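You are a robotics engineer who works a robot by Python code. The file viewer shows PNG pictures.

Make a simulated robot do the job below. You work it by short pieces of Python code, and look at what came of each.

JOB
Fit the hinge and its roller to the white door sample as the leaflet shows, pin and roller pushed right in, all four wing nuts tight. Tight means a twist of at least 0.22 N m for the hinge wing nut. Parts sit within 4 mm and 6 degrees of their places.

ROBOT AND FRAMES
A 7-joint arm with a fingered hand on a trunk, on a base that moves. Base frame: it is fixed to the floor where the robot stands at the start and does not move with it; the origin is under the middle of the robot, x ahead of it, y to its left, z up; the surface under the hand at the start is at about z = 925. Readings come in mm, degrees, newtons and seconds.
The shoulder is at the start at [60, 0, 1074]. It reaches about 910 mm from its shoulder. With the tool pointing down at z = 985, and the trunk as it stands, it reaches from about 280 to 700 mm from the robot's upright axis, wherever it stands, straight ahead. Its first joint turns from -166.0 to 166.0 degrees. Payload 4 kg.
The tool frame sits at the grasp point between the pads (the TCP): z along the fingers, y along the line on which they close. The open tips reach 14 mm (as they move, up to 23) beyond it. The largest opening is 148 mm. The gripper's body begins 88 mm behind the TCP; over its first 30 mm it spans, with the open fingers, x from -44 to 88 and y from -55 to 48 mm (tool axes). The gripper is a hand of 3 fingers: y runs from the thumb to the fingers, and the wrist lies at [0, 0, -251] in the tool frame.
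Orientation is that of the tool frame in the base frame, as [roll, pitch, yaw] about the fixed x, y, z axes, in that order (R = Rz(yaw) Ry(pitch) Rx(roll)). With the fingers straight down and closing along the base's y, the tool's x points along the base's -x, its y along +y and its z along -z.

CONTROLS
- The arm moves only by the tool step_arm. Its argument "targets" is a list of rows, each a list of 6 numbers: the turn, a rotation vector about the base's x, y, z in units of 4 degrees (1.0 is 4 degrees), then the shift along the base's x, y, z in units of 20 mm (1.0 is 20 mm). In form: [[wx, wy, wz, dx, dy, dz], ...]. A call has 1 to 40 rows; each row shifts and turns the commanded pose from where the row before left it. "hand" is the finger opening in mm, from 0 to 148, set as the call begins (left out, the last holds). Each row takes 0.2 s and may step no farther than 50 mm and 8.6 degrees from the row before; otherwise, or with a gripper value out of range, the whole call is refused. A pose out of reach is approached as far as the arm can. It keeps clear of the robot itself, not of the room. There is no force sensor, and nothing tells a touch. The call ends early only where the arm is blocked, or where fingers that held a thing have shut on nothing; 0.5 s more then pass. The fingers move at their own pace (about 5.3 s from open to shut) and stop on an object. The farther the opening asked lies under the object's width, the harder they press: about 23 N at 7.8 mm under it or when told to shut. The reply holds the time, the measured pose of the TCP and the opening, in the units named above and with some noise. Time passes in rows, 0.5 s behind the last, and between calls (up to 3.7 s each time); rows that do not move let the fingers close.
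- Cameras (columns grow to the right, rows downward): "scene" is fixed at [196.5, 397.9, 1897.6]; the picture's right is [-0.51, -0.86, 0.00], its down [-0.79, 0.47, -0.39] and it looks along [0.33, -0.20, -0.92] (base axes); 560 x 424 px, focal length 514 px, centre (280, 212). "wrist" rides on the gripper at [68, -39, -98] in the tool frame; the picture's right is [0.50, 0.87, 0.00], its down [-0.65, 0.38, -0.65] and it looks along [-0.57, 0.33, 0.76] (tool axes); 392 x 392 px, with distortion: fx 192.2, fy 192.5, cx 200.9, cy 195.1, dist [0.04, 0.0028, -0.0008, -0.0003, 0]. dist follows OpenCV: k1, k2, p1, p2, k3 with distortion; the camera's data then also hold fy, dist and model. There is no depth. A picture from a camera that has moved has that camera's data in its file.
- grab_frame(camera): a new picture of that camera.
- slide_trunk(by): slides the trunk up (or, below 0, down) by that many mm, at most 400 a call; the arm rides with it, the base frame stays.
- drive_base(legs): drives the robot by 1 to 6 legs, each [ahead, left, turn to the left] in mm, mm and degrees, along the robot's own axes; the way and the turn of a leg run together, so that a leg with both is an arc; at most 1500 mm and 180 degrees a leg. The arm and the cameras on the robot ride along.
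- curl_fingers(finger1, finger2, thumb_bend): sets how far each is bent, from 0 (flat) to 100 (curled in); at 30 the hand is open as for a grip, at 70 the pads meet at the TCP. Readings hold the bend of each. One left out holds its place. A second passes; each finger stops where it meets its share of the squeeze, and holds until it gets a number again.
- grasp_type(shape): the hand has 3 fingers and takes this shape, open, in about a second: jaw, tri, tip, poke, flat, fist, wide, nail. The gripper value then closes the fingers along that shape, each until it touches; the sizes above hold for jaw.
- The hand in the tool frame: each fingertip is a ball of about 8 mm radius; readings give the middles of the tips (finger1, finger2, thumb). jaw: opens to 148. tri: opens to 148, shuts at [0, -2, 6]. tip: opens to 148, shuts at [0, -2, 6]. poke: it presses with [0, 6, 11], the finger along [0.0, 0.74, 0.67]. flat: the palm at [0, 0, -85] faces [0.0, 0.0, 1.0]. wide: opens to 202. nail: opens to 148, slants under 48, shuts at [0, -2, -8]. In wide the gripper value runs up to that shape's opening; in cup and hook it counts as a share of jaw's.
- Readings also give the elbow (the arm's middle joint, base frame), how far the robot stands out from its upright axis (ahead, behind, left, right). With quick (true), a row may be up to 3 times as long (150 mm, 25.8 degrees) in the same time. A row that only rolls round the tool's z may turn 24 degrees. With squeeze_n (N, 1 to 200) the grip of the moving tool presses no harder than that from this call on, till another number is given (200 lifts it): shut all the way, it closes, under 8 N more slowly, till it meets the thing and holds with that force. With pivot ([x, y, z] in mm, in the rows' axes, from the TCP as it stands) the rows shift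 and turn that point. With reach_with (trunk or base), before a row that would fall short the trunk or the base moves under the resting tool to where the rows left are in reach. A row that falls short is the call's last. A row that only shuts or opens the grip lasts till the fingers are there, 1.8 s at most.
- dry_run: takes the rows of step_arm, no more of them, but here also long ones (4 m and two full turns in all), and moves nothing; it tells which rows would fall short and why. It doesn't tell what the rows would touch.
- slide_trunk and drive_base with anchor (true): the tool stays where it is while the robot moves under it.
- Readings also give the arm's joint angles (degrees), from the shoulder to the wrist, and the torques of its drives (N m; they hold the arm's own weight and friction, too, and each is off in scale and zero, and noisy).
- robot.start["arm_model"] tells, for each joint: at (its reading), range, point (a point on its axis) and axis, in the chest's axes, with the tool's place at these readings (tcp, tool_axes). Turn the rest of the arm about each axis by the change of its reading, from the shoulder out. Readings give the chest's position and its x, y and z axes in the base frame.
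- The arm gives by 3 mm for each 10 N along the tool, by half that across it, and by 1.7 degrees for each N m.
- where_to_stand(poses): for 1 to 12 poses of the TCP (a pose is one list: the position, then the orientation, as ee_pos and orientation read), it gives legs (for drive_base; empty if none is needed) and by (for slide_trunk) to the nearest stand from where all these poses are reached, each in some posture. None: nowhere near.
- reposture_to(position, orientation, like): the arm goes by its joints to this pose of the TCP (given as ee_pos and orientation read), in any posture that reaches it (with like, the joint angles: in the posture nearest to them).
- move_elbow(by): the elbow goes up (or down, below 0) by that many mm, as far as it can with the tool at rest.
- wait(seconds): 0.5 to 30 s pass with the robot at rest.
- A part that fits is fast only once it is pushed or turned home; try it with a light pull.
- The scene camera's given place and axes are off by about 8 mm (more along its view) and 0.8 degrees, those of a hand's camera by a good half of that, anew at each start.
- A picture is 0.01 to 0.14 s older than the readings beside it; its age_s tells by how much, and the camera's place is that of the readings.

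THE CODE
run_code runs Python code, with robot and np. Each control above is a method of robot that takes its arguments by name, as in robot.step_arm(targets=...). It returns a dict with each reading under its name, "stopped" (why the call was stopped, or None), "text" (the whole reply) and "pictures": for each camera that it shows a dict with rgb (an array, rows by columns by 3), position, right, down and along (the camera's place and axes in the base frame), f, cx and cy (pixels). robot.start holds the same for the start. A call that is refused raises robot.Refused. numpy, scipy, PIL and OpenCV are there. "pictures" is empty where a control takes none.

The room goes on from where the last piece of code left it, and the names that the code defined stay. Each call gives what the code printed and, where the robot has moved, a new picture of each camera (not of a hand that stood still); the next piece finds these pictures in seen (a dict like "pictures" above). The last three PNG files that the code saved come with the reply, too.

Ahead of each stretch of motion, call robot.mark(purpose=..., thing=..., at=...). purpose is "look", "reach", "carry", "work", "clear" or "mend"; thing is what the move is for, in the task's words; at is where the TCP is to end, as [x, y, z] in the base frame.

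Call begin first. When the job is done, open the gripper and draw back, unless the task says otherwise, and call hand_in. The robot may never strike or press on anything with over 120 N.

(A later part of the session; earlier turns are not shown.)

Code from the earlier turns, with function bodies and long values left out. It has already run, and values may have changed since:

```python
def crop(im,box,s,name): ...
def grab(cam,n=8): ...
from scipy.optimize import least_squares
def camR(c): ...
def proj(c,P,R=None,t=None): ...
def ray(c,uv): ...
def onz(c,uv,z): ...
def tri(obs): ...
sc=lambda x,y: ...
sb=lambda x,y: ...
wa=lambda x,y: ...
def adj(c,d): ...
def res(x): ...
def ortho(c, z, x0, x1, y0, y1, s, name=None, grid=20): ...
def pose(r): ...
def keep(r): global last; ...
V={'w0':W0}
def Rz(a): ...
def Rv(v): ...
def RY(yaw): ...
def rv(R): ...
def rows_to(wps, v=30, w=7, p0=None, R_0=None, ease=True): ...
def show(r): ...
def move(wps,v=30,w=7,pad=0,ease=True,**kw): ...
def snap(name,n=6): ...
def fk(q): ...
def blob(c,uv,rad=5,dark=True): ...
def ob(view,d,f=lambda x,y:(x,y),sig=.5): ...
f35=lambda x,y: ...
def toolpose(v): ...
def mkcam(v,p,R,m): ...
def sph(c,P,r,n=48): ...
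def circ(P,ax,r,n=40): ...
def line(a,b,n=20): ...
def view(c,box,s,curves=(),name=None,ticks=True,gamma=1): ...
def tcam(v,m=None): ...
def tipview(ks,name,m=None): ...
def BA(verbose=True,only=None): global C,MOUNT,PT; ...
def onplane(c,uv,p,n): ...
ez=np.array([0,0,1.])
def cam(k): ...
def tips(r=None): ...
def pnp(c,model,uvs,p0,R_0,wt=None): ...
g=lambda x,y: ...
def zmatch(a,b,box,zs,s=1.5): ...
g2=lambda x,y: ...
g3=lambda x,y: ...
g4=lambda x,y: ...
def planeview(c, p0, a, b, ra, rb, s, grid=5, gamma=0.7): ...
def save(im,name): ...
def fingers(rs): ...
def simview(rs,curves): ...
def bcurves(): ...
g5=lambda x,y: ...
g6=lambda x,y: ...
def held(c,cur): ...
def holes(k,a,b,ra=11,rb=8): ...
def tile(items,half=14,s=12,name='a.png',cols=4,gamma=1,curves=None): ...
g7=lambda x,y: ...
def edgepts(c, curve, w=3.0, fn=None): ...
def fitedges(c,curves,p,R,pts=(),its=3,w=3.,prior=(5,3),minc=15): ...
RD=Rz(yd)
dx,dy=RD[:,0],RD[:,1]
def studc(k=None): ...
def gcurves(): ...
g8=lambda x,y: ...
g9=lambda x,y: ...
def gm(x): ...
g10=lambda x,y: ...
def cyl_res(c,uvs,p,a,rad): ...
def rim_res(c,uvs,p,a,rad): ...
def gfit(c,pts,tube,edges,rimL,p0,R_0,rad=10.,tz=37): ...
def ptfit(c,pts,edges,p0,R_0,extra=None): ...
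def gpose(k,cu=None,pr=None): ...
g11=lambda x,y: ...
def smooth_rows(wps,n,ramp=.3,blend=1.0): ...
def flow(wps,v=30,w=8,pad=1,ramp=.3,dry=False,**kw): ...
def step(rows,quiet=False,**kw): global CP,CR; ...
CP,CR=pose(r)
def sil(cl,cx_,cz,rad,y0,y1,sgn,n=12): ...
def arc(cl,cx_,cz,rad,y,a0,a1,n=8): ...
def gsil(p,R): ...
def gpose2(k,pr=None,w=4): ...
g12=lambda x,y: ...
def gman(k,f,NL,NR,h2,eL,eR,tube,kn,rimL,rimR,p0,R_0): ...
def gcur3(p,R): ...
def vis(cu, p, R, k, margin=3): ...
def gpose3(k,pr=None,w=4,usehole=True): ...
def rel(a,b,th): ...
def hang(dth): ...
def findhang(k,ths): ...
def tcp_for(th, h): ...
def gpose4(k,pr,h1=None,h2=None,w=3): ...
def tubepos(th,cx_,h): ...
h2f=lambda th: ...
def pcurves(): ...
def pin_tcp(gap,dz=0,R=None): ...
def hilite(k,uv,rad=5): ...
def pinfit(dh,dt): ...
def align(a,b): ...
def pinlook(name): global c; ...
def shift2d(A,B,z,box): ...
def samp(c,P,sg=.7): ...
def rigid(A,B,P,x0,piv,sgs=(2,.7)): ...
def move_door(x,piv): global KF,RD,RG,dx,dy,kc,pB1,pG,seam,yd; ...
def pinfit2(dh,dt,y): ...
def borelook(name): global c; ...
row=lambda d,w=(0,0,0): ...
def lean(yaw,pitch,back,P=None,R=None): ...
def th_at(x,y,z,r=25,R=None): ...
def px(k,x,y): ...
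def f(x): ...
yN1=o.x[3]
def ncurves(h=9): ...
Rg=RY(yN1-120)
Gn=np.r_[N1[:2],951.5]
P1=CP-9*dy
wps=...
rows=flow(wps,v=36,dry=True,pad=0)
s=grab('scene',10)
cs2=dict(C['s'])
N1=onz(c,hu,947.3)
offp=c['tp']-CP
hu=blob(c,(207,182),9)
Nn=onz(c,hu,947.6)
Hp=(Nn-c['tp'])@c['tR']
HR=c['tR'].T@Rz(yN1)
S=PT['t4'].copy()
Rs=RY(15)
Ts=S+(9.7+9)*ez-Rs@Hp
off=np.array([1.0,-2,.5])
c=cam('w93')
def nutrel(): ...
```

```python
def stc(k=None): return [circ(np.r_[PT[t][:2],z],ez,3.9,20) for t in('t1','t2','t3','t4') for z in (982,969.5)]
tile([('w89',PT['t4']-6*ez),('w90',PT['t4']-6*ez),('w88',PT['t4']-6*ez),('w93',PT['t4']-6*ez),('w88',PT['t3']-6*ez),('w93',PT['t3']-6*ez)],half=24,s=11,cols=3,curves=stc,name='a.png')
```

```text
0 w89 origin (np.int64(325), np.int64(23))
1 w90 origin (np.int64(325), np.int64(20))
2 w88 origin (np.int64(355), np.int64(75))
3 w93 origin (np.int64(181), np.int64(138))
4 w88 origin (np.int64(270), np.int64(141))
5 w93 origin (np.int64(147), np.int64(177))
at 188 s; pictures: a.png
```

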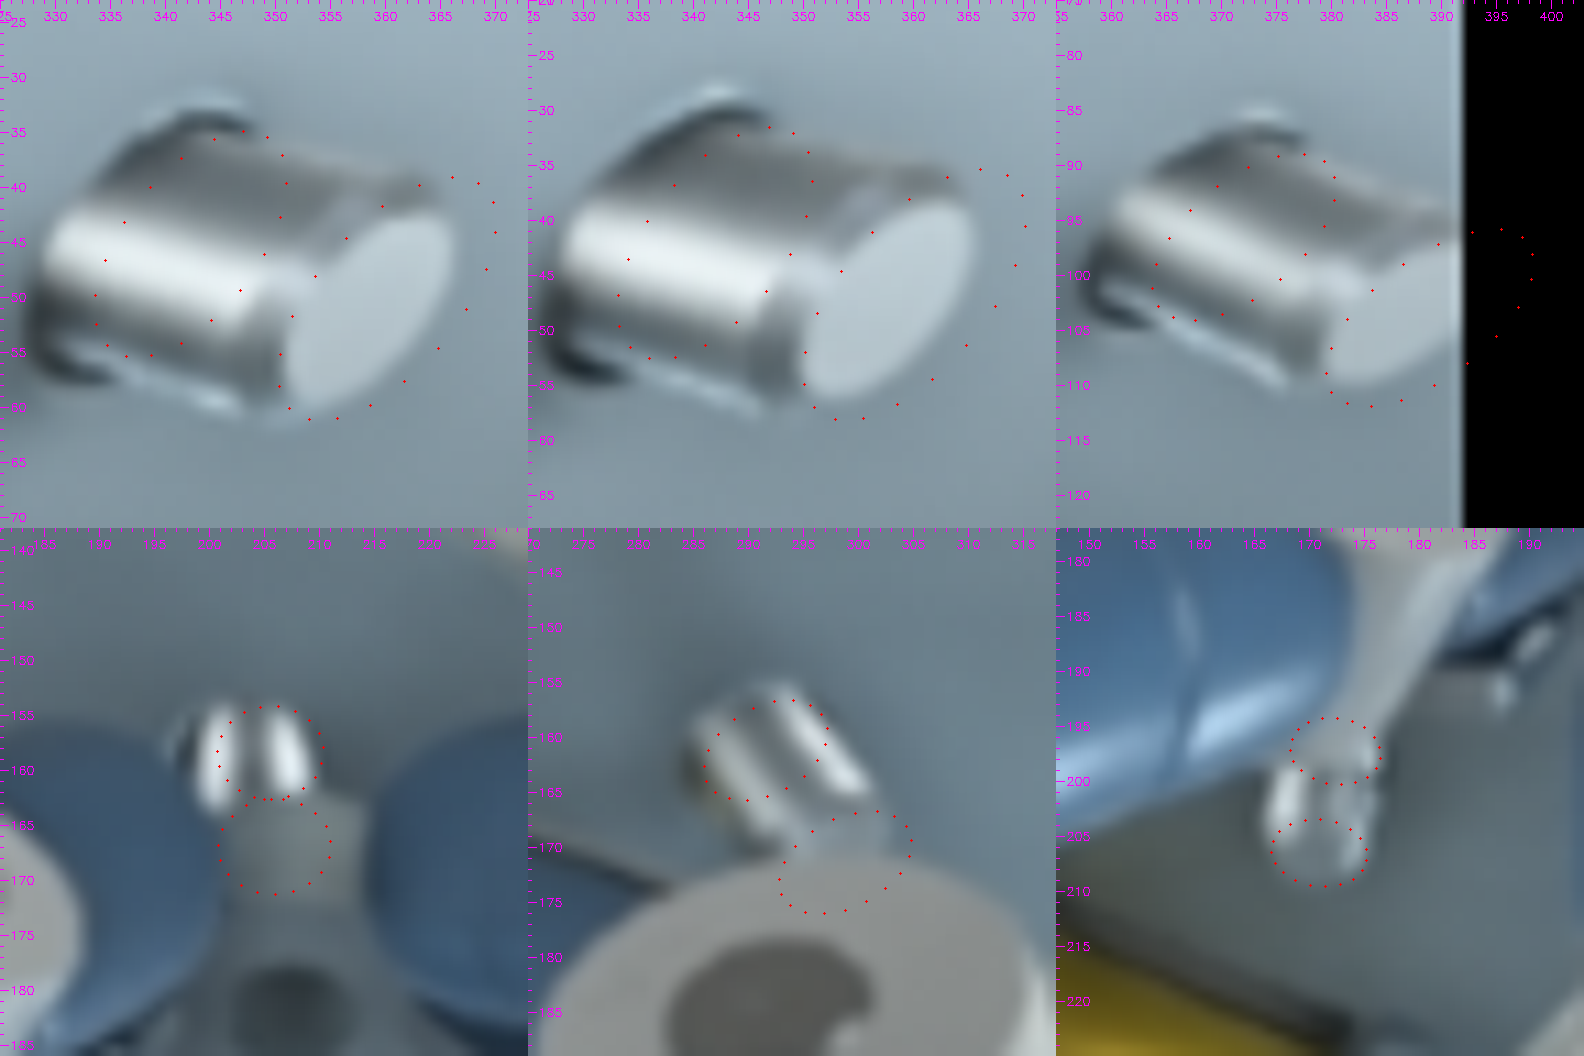

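```python
def f(x):
    r=[(proj(cam('w89'),x)[0]-[358.5,51.0])/1.0,(proj(cam('w90'),x)[0]-[357.7,47.3])/1.0,(proj(cam('w88'),x)[0]-[387,103.3])/1.2,
       [(proj(c,np.r_[x[:2],972])[0,0]-203.9)/.3,(proj(c,circ(np.r_[x[:2],969.7],ez,3.9,60))[:,1].min()-154.0)/.7,(x[2]-982)/.7]]
    return np.concatenate(r)
o=least_squares(f,S); print(o.x,o.x-S,o.fun)
```

```text
[444.38 -58.54 982.37] [ 0.77 -1.16  0.37] [-0.62 -0.42  0.06 -0.1   0.05  0.52  0.22 -0.    0.52]
at 188 s; pictures: none, as the robot has not moved
```

```python
S=o.x.copy(); 
b=c['tp']+c['tR']@(Hp-9.7*HR[:,2]); d=S-b; print(d)
r=flow([(CP+[d[0],d[1],d[2]*.6],None),(CP+d-2.5*ez,None)],v=3.5,pad=0)
snap('w94'); c=cam('w94'); nutrel()
view(c,(160,115,255,210),10,held(c,ncurves())+[circ(np.r_[S[:2],969.7],ez,3.9,20)],'a.png',gamma=.7)
```

```text
[ 0.74 -1.66 -7.94]
t 189.7 stop None | pos [443.7 -60.1 994.5] err [ 2.03 -1.47  0.31] rerr [ 0.17 -0.26  0.1 ] | gap 15.7 bend [67.0, 66.0, 66.0] 
   tips [[12.2, 6.9, 4.9], [-13.5, 7.9, 6.5], [0.9, -13.7, 4.7]] 
   q [4.4, 25.6, -42.2, 99.7, 19.4, 62.2, -158.1] tq [-0.67, -17.19, -2.15, -6.25, -0.08, -0.16, -0.05]
nut bottom rel stud top [ 0.56 -0.56 -1.76] axis [-0.  0.  1.]
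at 190 s; pictures: scene, wrist, a.png
```

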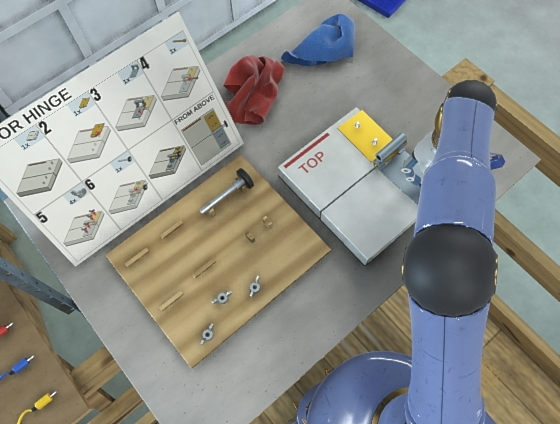

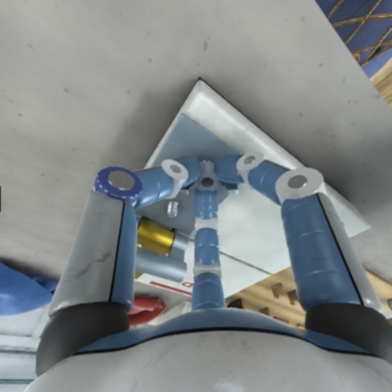

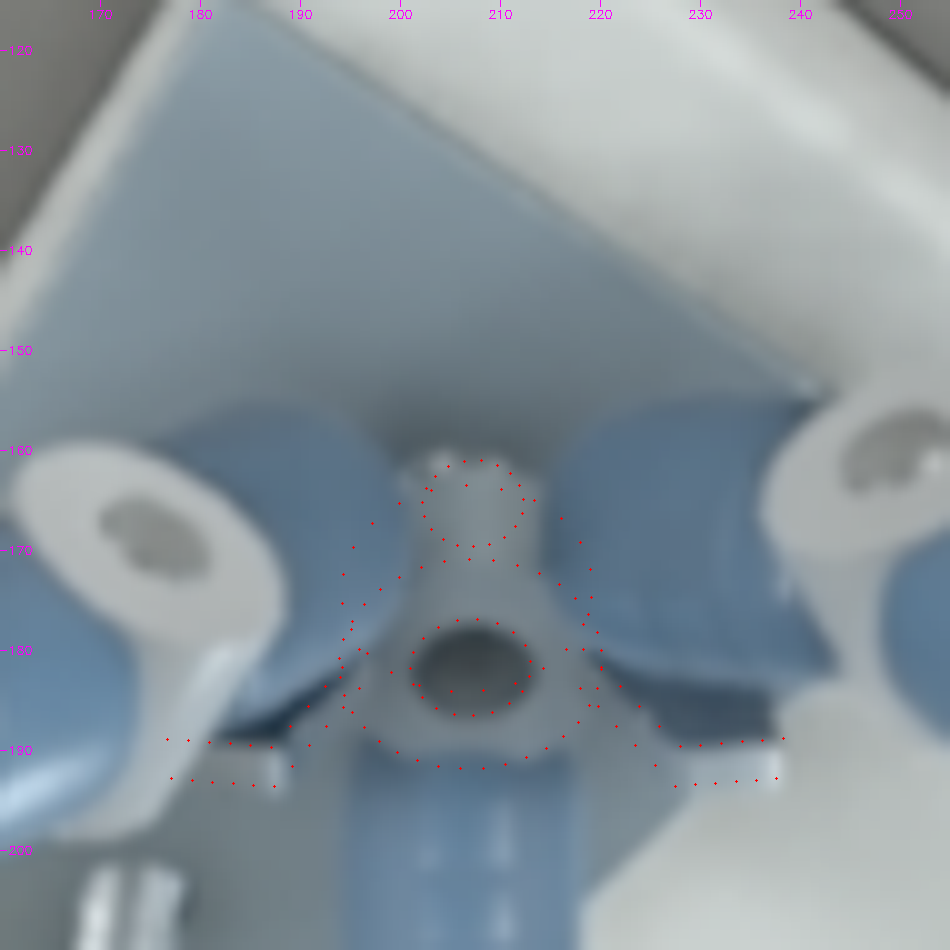

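```python
r=step([row([-.3,.2,-1.5]),row([-.1,.2,-1.5])])
snap('w95'); c=cam('w95'); nutrel()
view(c,(160,115,255,210),10,held(c,ncurves())+[circ(np.r_[S[:2],969.7],ez,3.9,20)],'a.png',gamma=.7)
```

```text
t 190.3 stop None | pos [442.9 -60.1 991.8] err [ 1.63 -1.87  0.61] rerr [ 0.17 -0.26  0.1 ] | gap 16.1 bend [67.0, 66.0, 66.0] 
   tips [[12.2, 6.9, 4.9], [-13.5, 7.9, 6.5], [0.9, -13.7, 4.7]] 
   q [4.4, 25.5, -42.1, 100.3, 19.4, 61.6, -158.2] tq [-0.06, -16.18, -2.16, -5.7, -0.1, -0.03, -0.06]
nut bottom rel stud top [ 0.22  0.31 -4.69] axis [-0.  0.  1.]
at 190 s; pictures: scene, wrist, a.png
```

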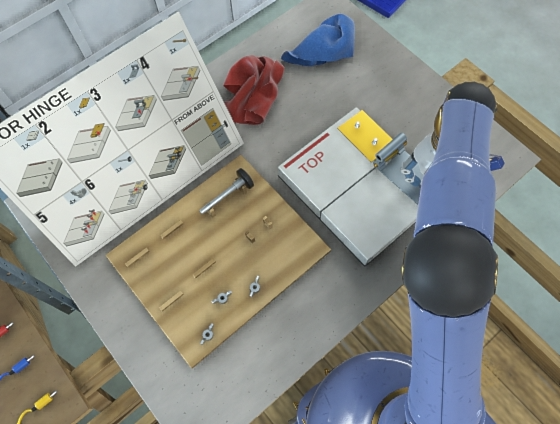

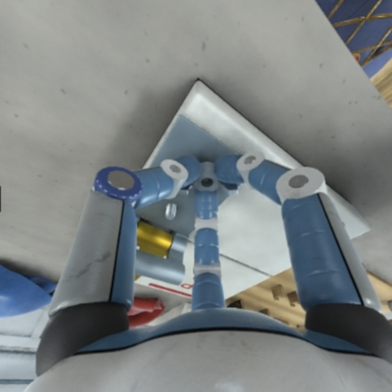

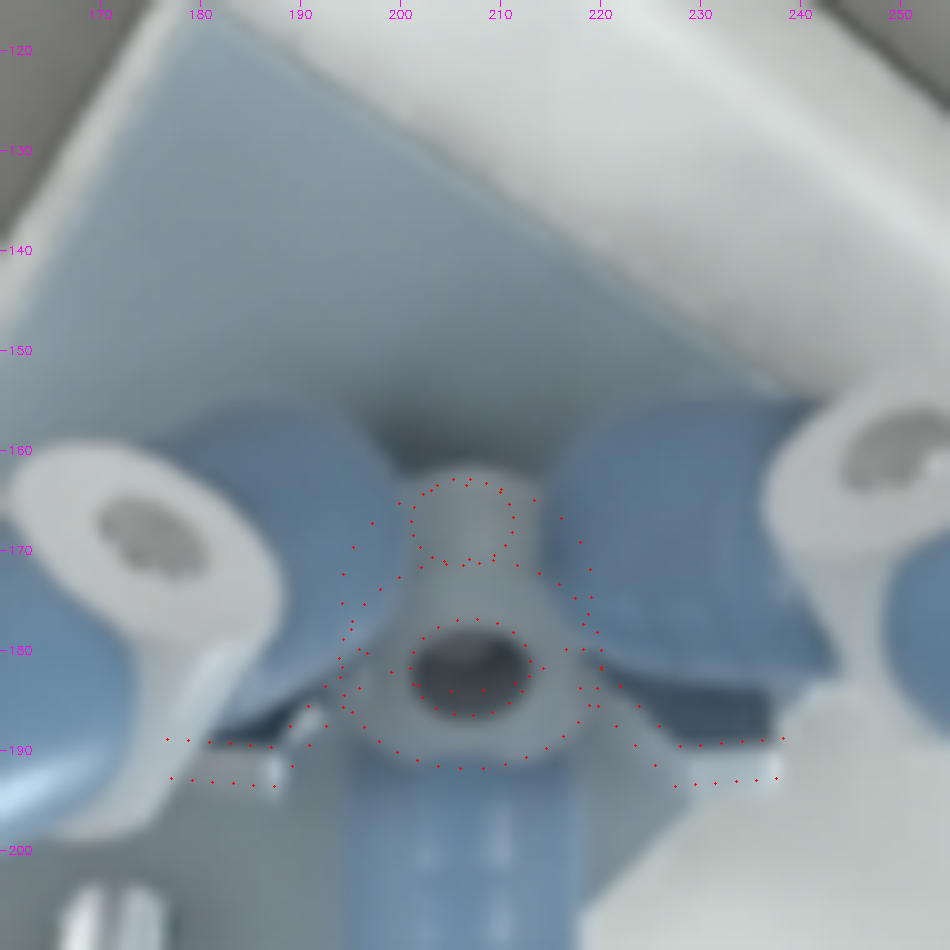

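```python
robot.mark(purpose='work',thing='wing nut',at=[float(x) for x in CP-6*ez])
def turn(deg,dz,w=8.5,quick=False,**kw):
    n=int(np.ceil(abs(deg)/w))+1; ww=np.ones(n); ww[[0,-1]]=.5; ww/=ww.sum()
    rows=[row([0,0,dz*f],[0,0,-deg*f]) for f in ww]
    if quick: kw['quick']=True
    return step(rows,pivot=[float(x) for x in CR@Hp],**kw)
def nutlook(name):
    global c
    snap(name); c=cam(name); nutrel()
    view(c,(160,135,255,210),10,held(c,ncurves())+[circ(S,ez,3.1,20)],'a.png',gamma=.7)
r=turn(90,-2); nutlook('w96')
```

```text
t 193.1 stop None | pos [441.6 -57.  990.5] err [ 0.23 -2.05  1.31] rerr [ 0.1   0.03 -0.1 ] | gap 15.4 bend [68.0, 65.0, 66.0] 
   tips [[12.2, 6.9, 4.9], [-13.5, 7.9, 6.5], [-0.1, -13.0, 4.2]] 
   q [-8.6, 33.4, -61.8, 100.8, 32.4, 65.7, -78.1] tq [-0.17, -15.68, -3.52, -4.97, -0.02, -0.35, -0.04]
nut bottom rel stud top [-0.99  1.29 -6.43] axis [ 0.   -0.01  1.  ]
at 193 s; pictures: scene, wrist, a.png
```

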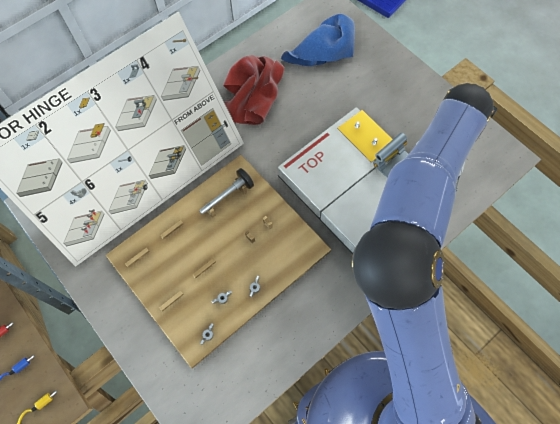

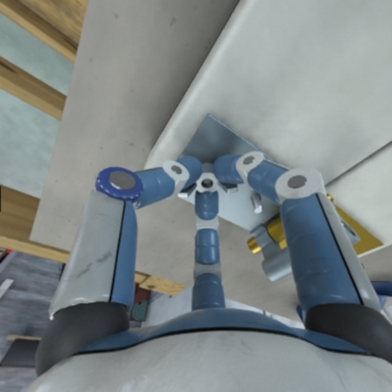

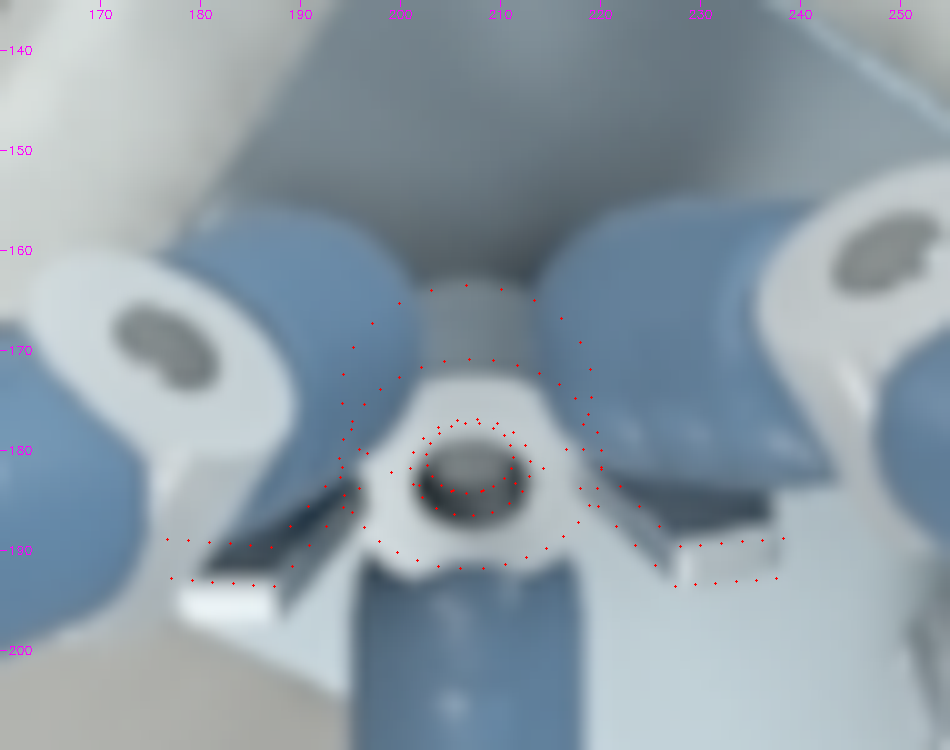

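```python
r=turn(240,-2,w=16,quick=True); nutlook('w97'); print(last['text'])
```

```text
t 196.6 stop None | pos [444.  -62.2 988.2] err [ 1.71 -3.34  1.01] rerr [0.07 0.21 0.2 ] | gap 17.3 bend [68.0, 65.0, 66.0] 
   tips [[12.2, 6.9, 4.9], [-13.5, 7.9, 6.5], [-0.5, -12.6, 3.4]] 
   q [-15.3, 68.9, -98.8, 99.8, 67.4, 94.6, 137.9] tq [-0.32, -19.72, -5.93, -2.56, 0.32, 0.05, -0.02]
nut bottom rel stud top [ 0.54 -1.25 -8.34] axis [0. 0. 1.]
time: 196.6
ee_pos: [444.0, -62.2, 988.2]
orientation: [179.8, -0.1, -134.8]
finger_gap: 17.3
shape: wide
bend: [68.0, 65.0, 66.0]
fingertips: [[12.2, 6.9, 4.9], [-13.5, 7.9, 6.5], [-0.5, -12.6, 3.4]]
joint angles: [-15.3, 68.9, -98.8, 99.8, 67.4, 94.6, 137.9]
joint torques: [-0.32, -19.72, -5.93, -2.56, 0.32, 0.05, -0.02]
elbow: [395.0, 256.0, 1202.3]
joints allow a turn about the tool's z of: [40.0, -350.0]
trunk travel left (down, up): [-509.0, 81.0]
robot x, y, heading: [23.3, 211.2, 0.1]
stands out: [474.0, 310.0, 329.0, 378.0]
chest position: [22.9, 210.2, 1072.6]
chest axes: [[1.0, 0.0013, 0.0], [-0.0013, 1.0, 0.0], [0.0, 0.0, 1.0]]
at 197 s; pictures: scene, wrist, a.png
```

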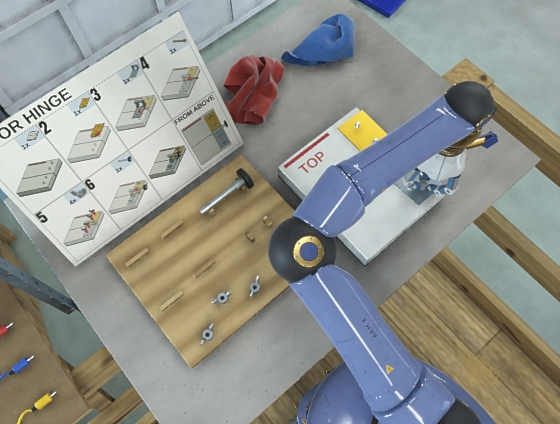

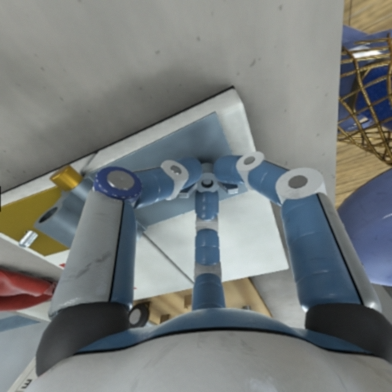

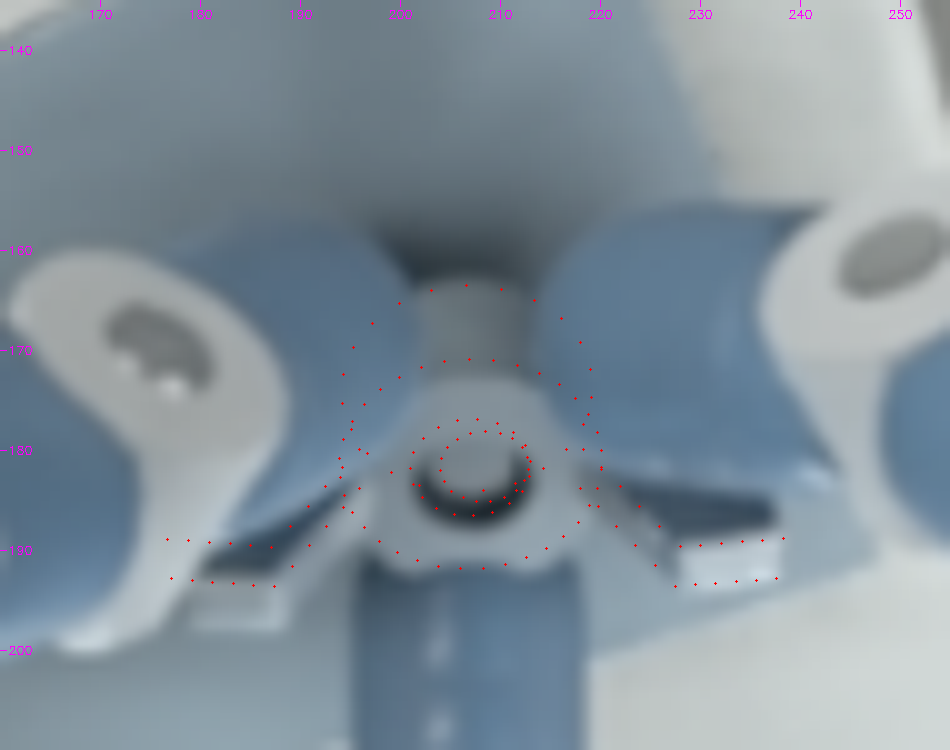

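```python
def curl(**kw):
    r=keep(robot.curl_fingers(**kw)); show(r); return r
r=curl(finger2=36,thumb_bend=36)
snap('w98'); c=cam('w98'); print((tips()-S)@RD)
def nutview(c,S,z,name='a.png',s=12):
    im=planeview(c,np.r_[S[:2],z],dx,dy,(-30,30),(-30,30),s,grid=5,gamma=.8); 
    if name: save(im,name)
    return im
save(np.hstack([nutview(c,S,984,None),nutview(c,S,994.2,None)]),'a.png')
```

```text
t 197.8 stop None | pos [443.9 -62.4 988.5] err [ 1.61 -3.54  1.31] rerr [0.14 0.14 0.2 ] | gap 29.5 bend [67.0, 55.0, 59.0] 
   tips [[13.0, 7.1, 4.8], [-28.9, 16.5, 10.2], [-0.3, -35.6, 8.4]] 
   q [-15.2, 68.8, -98.8, 99.8, 67.4, 94.6, 137.9] tq [-0.68, -19.32, -5.54, -2.64, 0.25, 0.21, -0.05]
[[-15.79  -5.62   1.36]
 [ 12.56  26.63  -4.01]
 [ 20.06 -32.33  -2.39]]
at 198 s; pictures: scene, wrist, a.png
```

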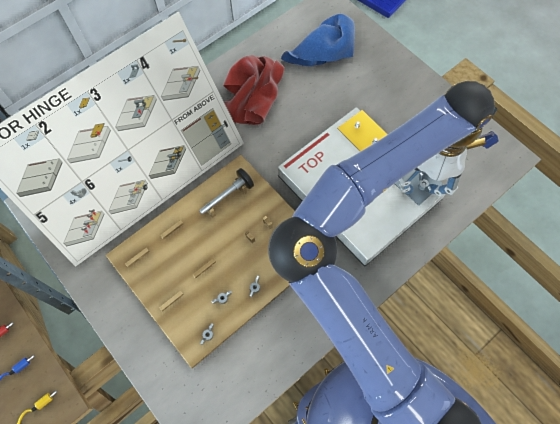

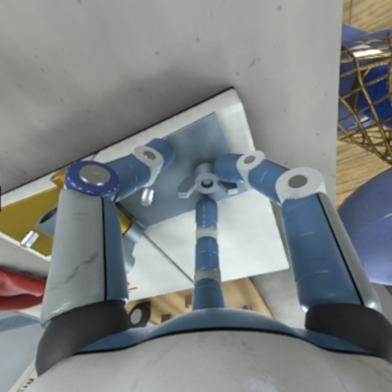

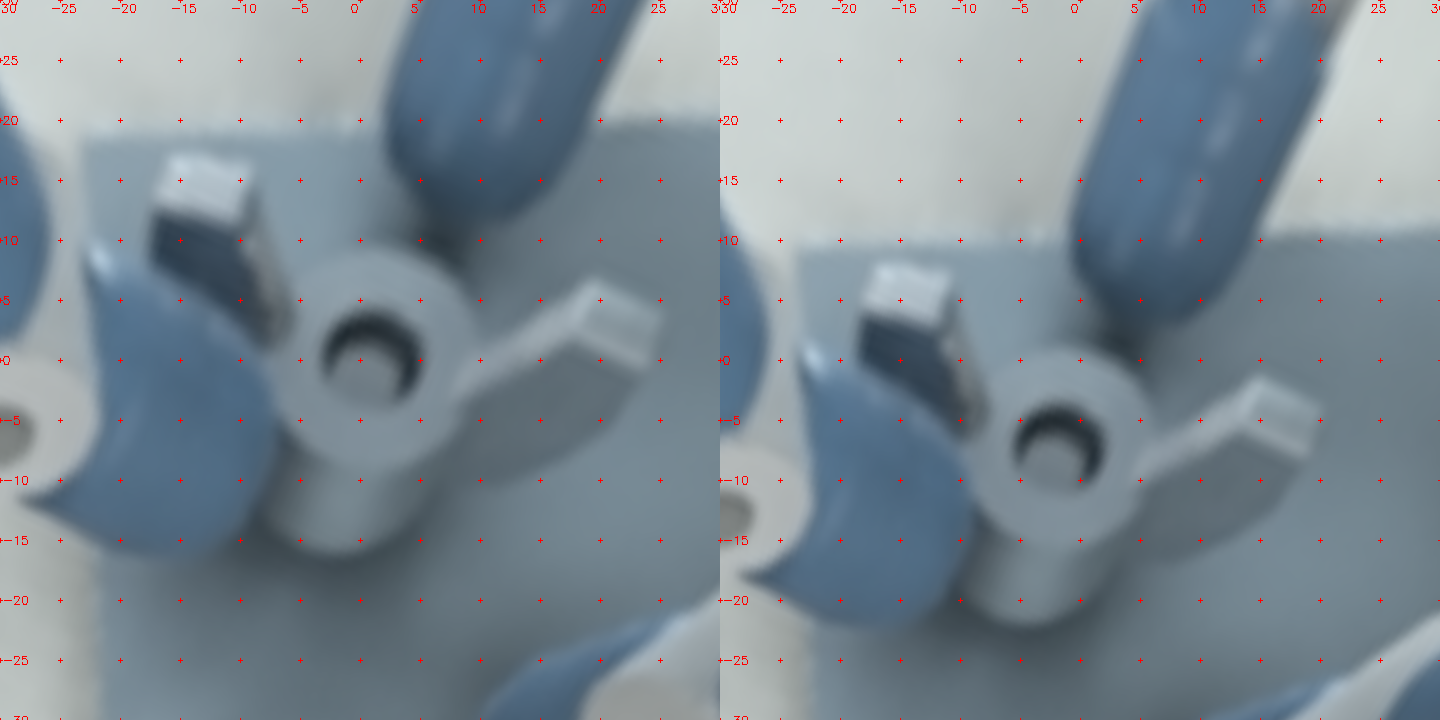

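```python
def crank_rows(i,deg,zend,rho=18.,w=22,lead=2,z0=None,tipt=None,ctr=None):
    c_=cam(list(V)[-1]); t=np.array(last['fingertips'][i]) if tipt is None else tipt
    ctr=S if ctr is None else ctr
    p=c_['tp']+c_['tR']@t; a0=np.arctan2(p[1]-ctr[1],p[0]-ctr[0]); z0=p[2] if z0 is None else z0
    n=int(np.ceil(abs(deg)/w))+1; ww=np.ones(n); ww[[0,-1]]=.5; f=np.cumsum(ww)/ww.sum()
    at=lambda a,z:np.array([ctr[0]+rho*np.cos(a),ctr[1]+rho*np.sin(a),z])
    P=[p]+[p+(at(a0,z0)-p)*(k+1)/lead for k in range(lead)]+[at(a0-np.radians(deg)*g,z0+(zend-z0)*g) for g in f]
    return [row(d) for d in np.diff(P,axis=0)]
r=step(crank_rows(0,340,989,z0=991.5,lead=3))
def nlook(name,z):
    global c
    snap(name); c=cam(name); t=(tips()-S)@RD; print(t,np.degrees(np.arctan2(t[:,1],t[:,0])),np.hypot(t[:,0],t[:,1]))
    save(np.hstack([nutview(c,S,z,None),nutview(c,S,z+10.2,None)]),'a.png')
nlook('w99',981)
```

```text
t 202.1 stop None | pos [445.3 -68.2 994. ] err [ 0.74 -3.57  1.55] rerr [ 0.07 -0.07 -0.  ] | gap 65.9 bend [73.0, 36.0, 38.0] 
   tips [[0.7, 6.5, -1.4], [-60.7, 34.8, 5.7], [0.6, -73.0, 5.6]] 
   q [-14.0, 69.3, -99.2, 98.5, 68.2, 95.7, 137.8] tq [0.45, -18.57, -6.14, -2.0, -0.36, -0.4, -0.08]
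[[ -5.01  -4.82  13.03]
 [ 28.24  54.06   6.04]
 [ 41.59 -69.23   6.03]] [-136.1    62.42  -59.  ] [ 6.95 60.99 80.76]
at 202 s; pictures: scene, wrist, a.png
```

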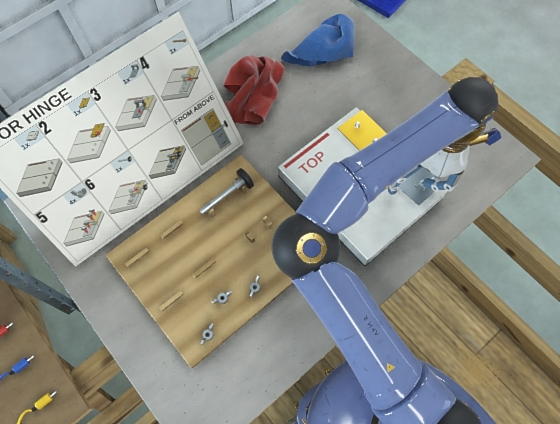

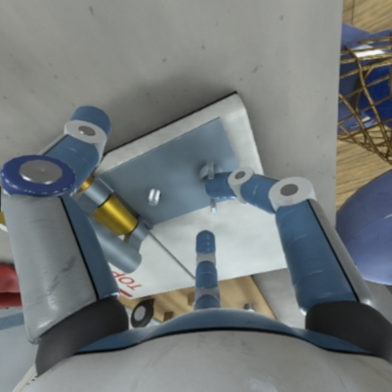

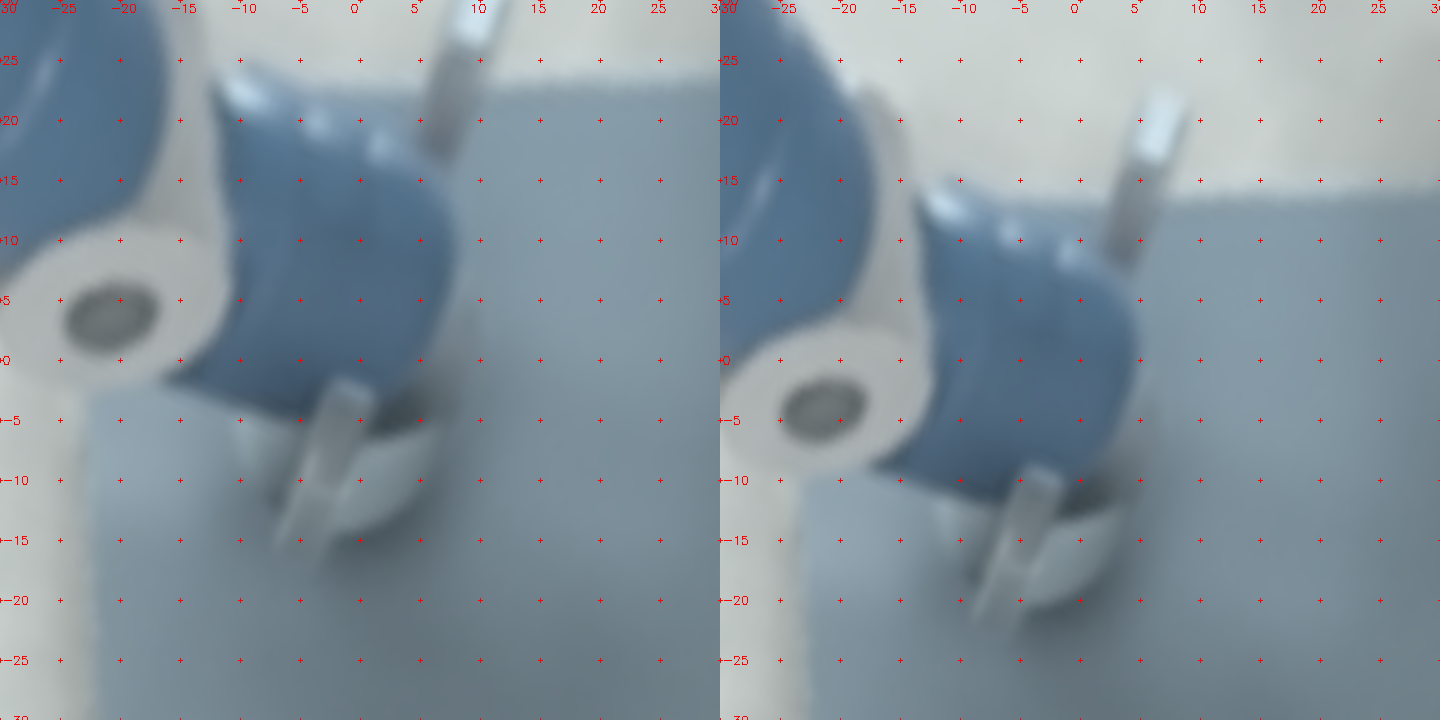

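```python
robot.mark(purpose='mend',thing='wing nut',at=[float(x) for x in CP])
r=curl(finger1=63)
nlook('w100',983.3)
```

```text
t 203.4 stop None | pos [445.2 -68.2 993.8] err [ 0.64 -3.57  1.35] rerr [0.14 0.   0.1 ] | gap 68.6 bend [71.0, 36.0, 38.0] 
   tips [[6.5, 9.5, 0.1], [-60.7, 34.8, 5.7], [0.6, -73.0, 5.6]] 
   q [-14.0, 69.3, -99.2, 98.5, 68.1, 95.7, 137.8] tq [0.13, -19.21, -6.13, -1.9, -0.24, -0.04, -0.03]
[[-11.57  -5.78  11.34]
 [ 28.02  54.13   5.9 ]
 [ 41.59 -69.13   5.71]] [-153.45   62.63  -58.97] [12.94 60.96 80.68]
at 203 s; pictures: scene, wrist, a.png
```

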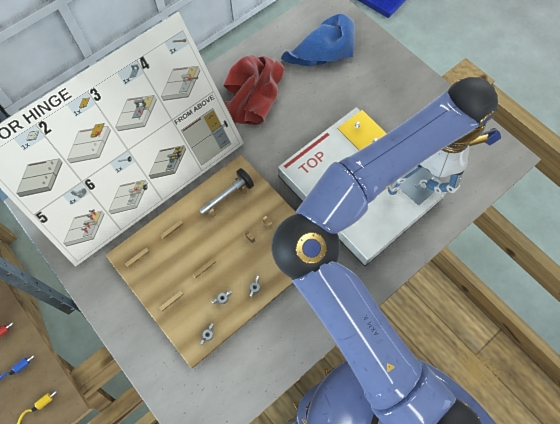

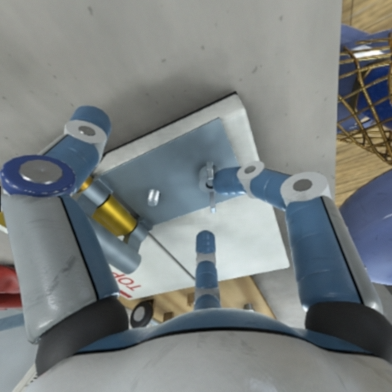

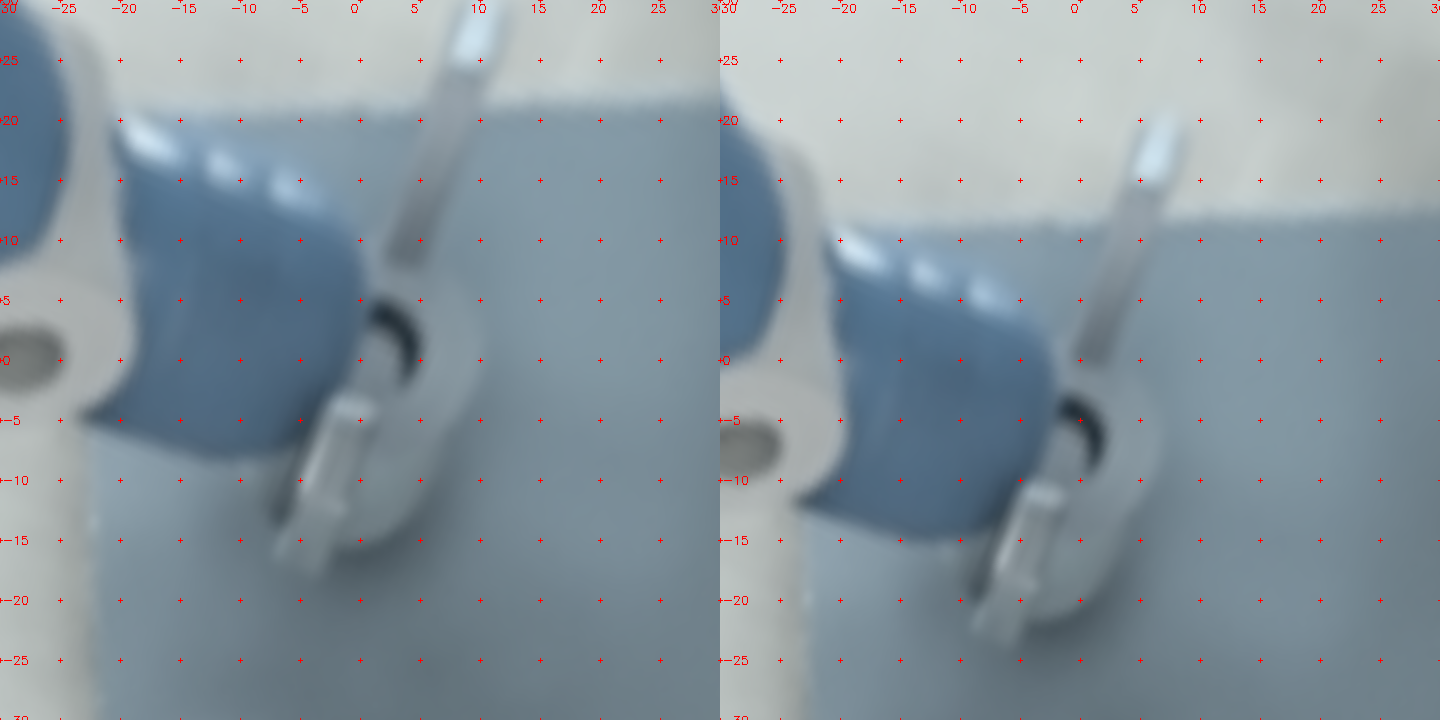

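```python
r=step([row([1.5,1,0])]*5,squeeze_n=200)
nlook('w101',983.3)
```

```text
t 204.9 stop None | pos [453.7 -61.  993.1] err [ 1.64 -1.37  0.65] rerr [0.14 0.   0.1 ] | gap 72.1 bend [62.0, 36.0, 38.0] 
   tips [[19.0, 10.8, 5.8], [-60.7, 34.8, 5.7], [0.6, -73.0, 5.6]] 
   q [-14.7, 69.5, -98.9, 97.8, 68.4, 95.7, 139.2] tq [-0.62, -19.51, -6.16, -2.54, 0.41, -0.04, -0.06]
[[-12.92  -6.3    4.92]
 [ 37.56  59.88   5.2 ]
 [ 51.14 -63.38   5.01]] [-154.01   57.9   -51.1 ] [14.37 70.69 81.44]
at 205 s; pictures: scene, wrist, a.png
```

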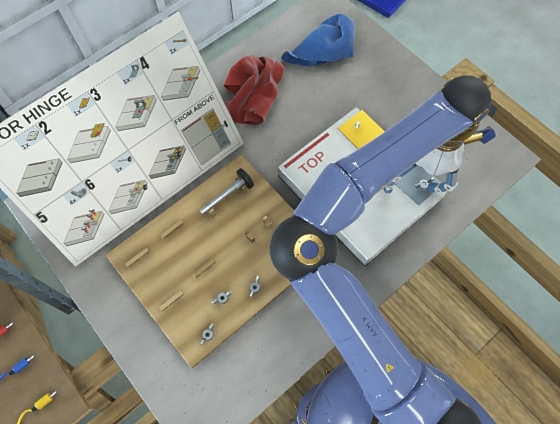

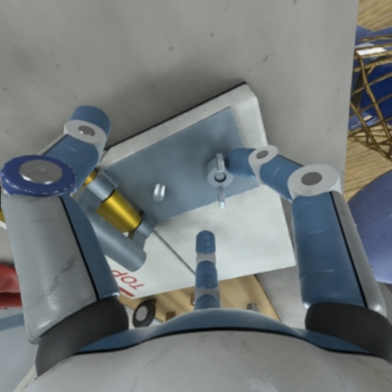

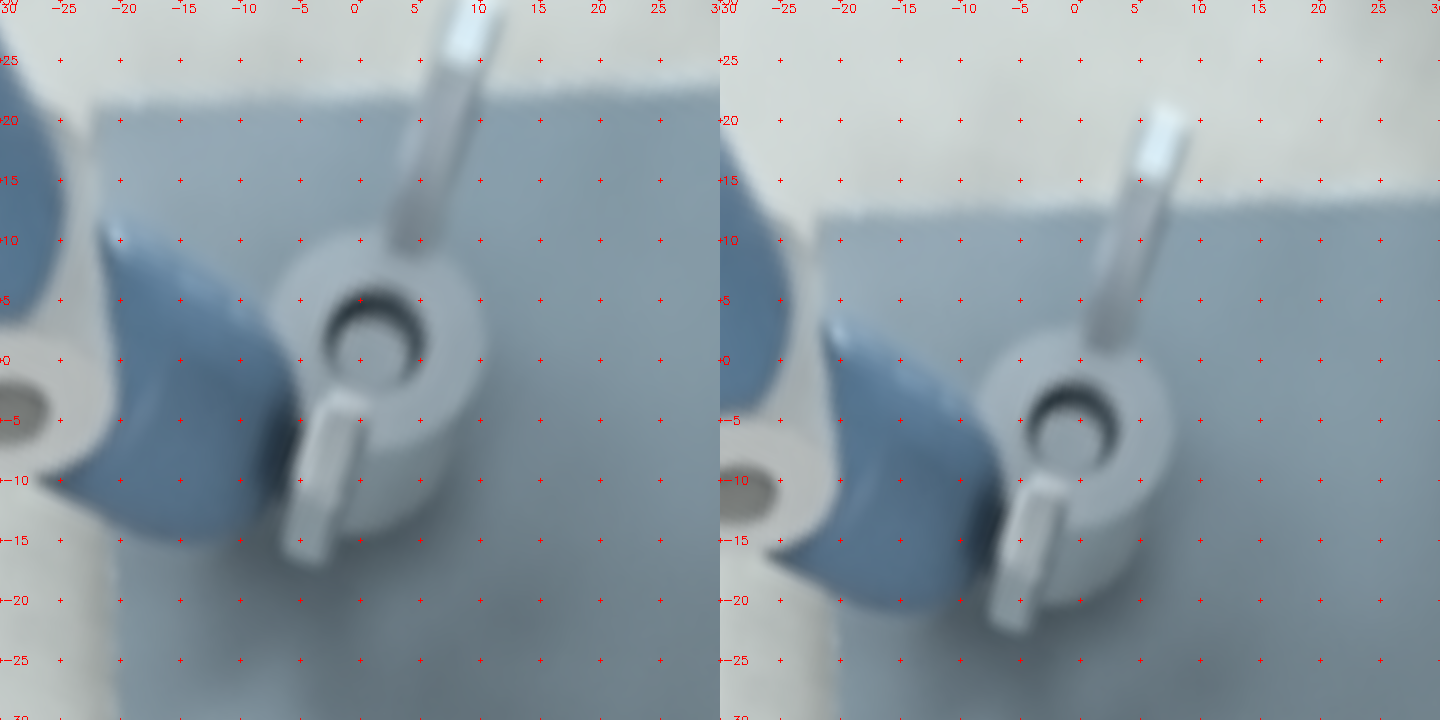

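```python
robot.mark(purpose='work',thing='wing nut',at=[float(x) for x in CP])
rows=crank_rows(0,330,988,z0=989.5,lead=1,ctr=S+.8*dx+.5*dy)
for k in range(4): rows[k][2]=-1.25/4
r=step(rows,pivot=[float(x) for x in CR@np.array(last['fingertips'][0])])
nlook('w102',981.3)
```

```text
t 208.8 stop None | pos [457.3 -73.3 993.5] err [-0.27 -4.37 -0.55] rerr [-0.08 -0.06  0.2 ] | gap 70.3 bend [61.0, 36.0, 38.0] 
   tips [[23.7, 7.7, 6.5], [-60.7, 34.8, 5.7], [0.6, -73.0, 5.6]] 
   q [-12.8, 69.9, -99.2, 95.5, 69.1, 96.6, 144.4] tq [-1.9, -20.03, -5.71, -2.22, 0.41, 0.88, 0.0]
[[-13.88 -22.25   4.62]
 [ 44.5   44.46   5.37]
 [ 47.49 -79.52   5.66]] [-121.95   44.97  -59.15] [26.23 62.9  92.62]
at 209 s; pictures: scene, wrist, a.png
```

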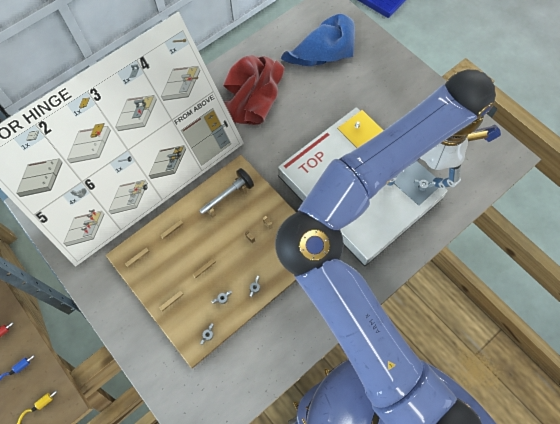

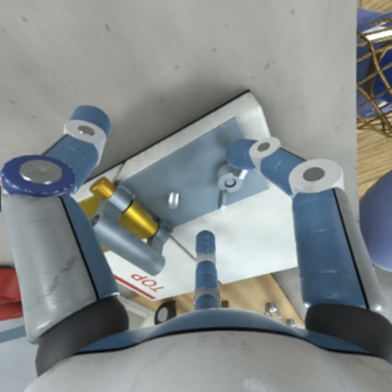

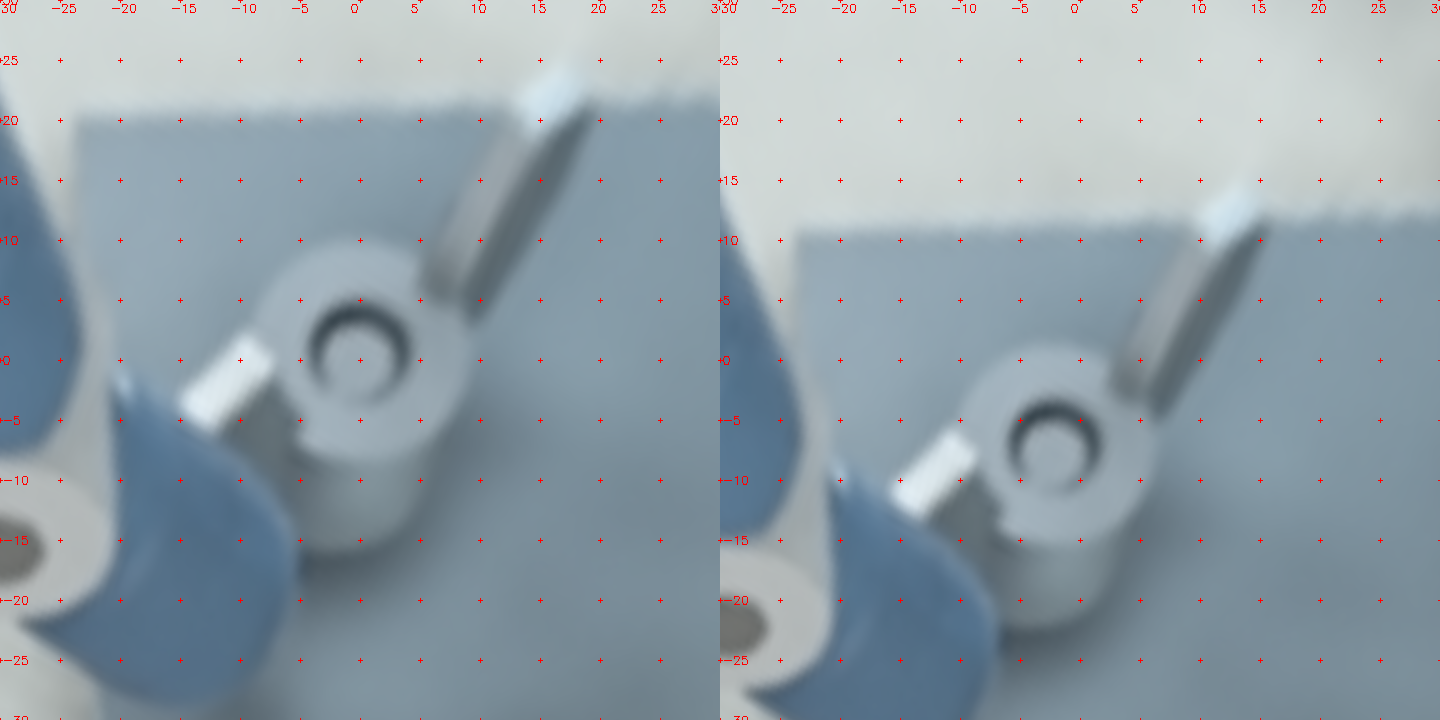

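```python
tile([('w98',S-3*ez),('w101',S-3*ez),('w102',S-3*ez)],half=20,s=14,cols=3,name='a.png',gamma=.8)
def f(x):
    r=[]
    for k,top,base in (('w89',[(358.5,51.0)],[(329.3,45),(328.8,50),(334,38.8),(340,35.6),(345,35.2)]),('w90',[(357.7,47.3)],[(328.6,41.5),(328.2,46),(333.5,35.6),(340,32),(344.5,31.7)])):
        cc=cam(k); P=onz(cc,top[0],982.3)
        r.append(rim_res(cc,np.array(base),P-x[0]*ez,ez,3.95))
    return np.concatenate(r)
o=least_squares(f,[12.]);print('stud height',o.x,o.fun)
for k in('w98','w101','w102'): print(k,(cam(k)['position']-S)@RD)
```

```text
0 w98 origin (np.int64(188), np.int64(159))
1 w101 origin (np.int64(200), np.int64(152))
2 w102 origin (np.int64(209), np.int64(160))
stud height [15.16] [0.88 0.19 0.31 0.7  0.13 0.52 0.32 0.35 1.04 0.37]
w98 [-27.76 -77.54 107.96]
w101 [-18.66 -78.19 111.55]
w102 [-23.19 -87.07 113.14]
at 209 s; pictures: a.png
```

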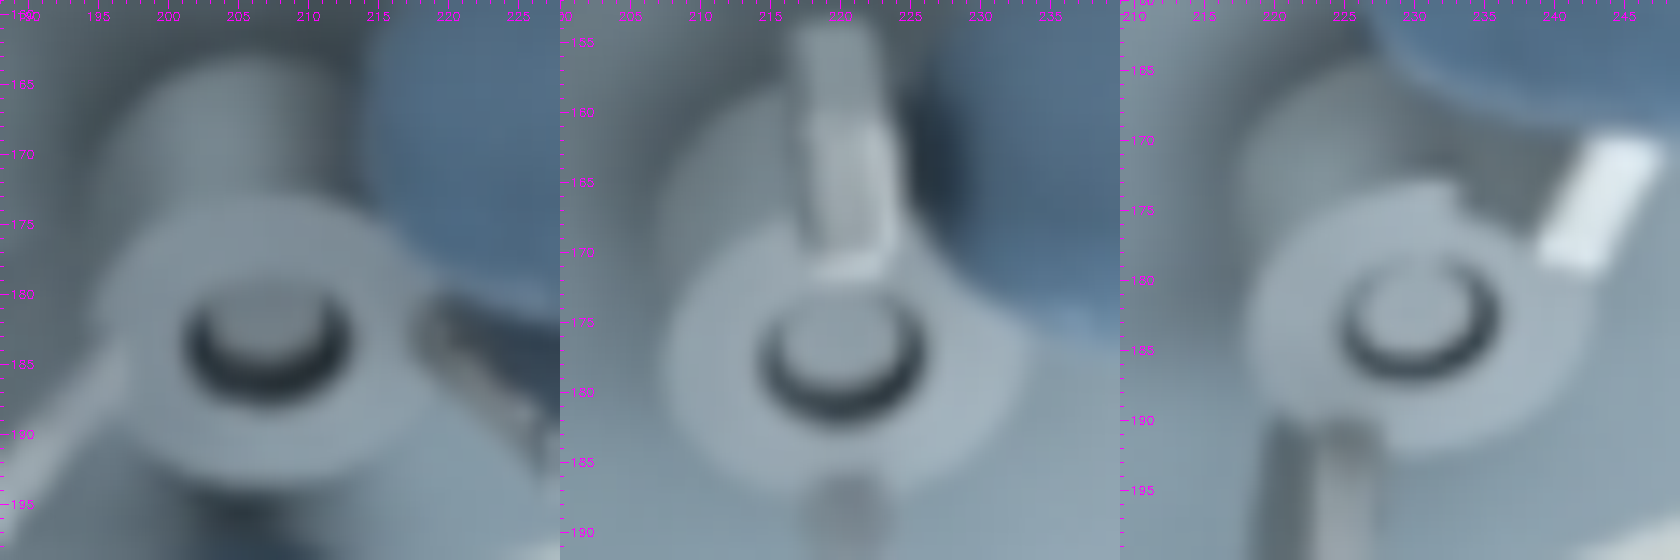

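```python
ims=[planeview(cam(k),np.r_[S[:2],969],dx,dy,(-40,62),(-45,45),6,grid=10,gamma=.9) for k in('w93','w96','w101','w102','w89','w98')]
save(np.vstack([np.hstack(ims[:3]),np.hstack(ims[3:])]),'a.png')
cc=cam('w98')
top=onz(cc,(188+267/14,159+341/14),984.3); print((top-S)@RD)
for h in (9,10,11,12,13): print(h,proj(cc,circ(top-h*ez,ez,9.1,90))[:,1].min(),159+55/14)
print(proj(cc,circ(top,ez,9.1,90))[:,1].min(),159+192/14,proj(cc,circ(top,ez,9.1,90))[:,1].max(),159+488/14)
```

```text
[ 0.93 -0.4   1.93]
9 165.12846074318696 162.92857142857142
10 164.35463917882518 162.92857142857142
11 163.58923215824035 162.92857142857142
12 162.83210032247084 162.92857142857142
13 162.08310743280006 162.92857142857142
172.49617178751802 172.71428571428572 193.27938286623382 193.85714285714286
at 209 s; pictures: a.png
```

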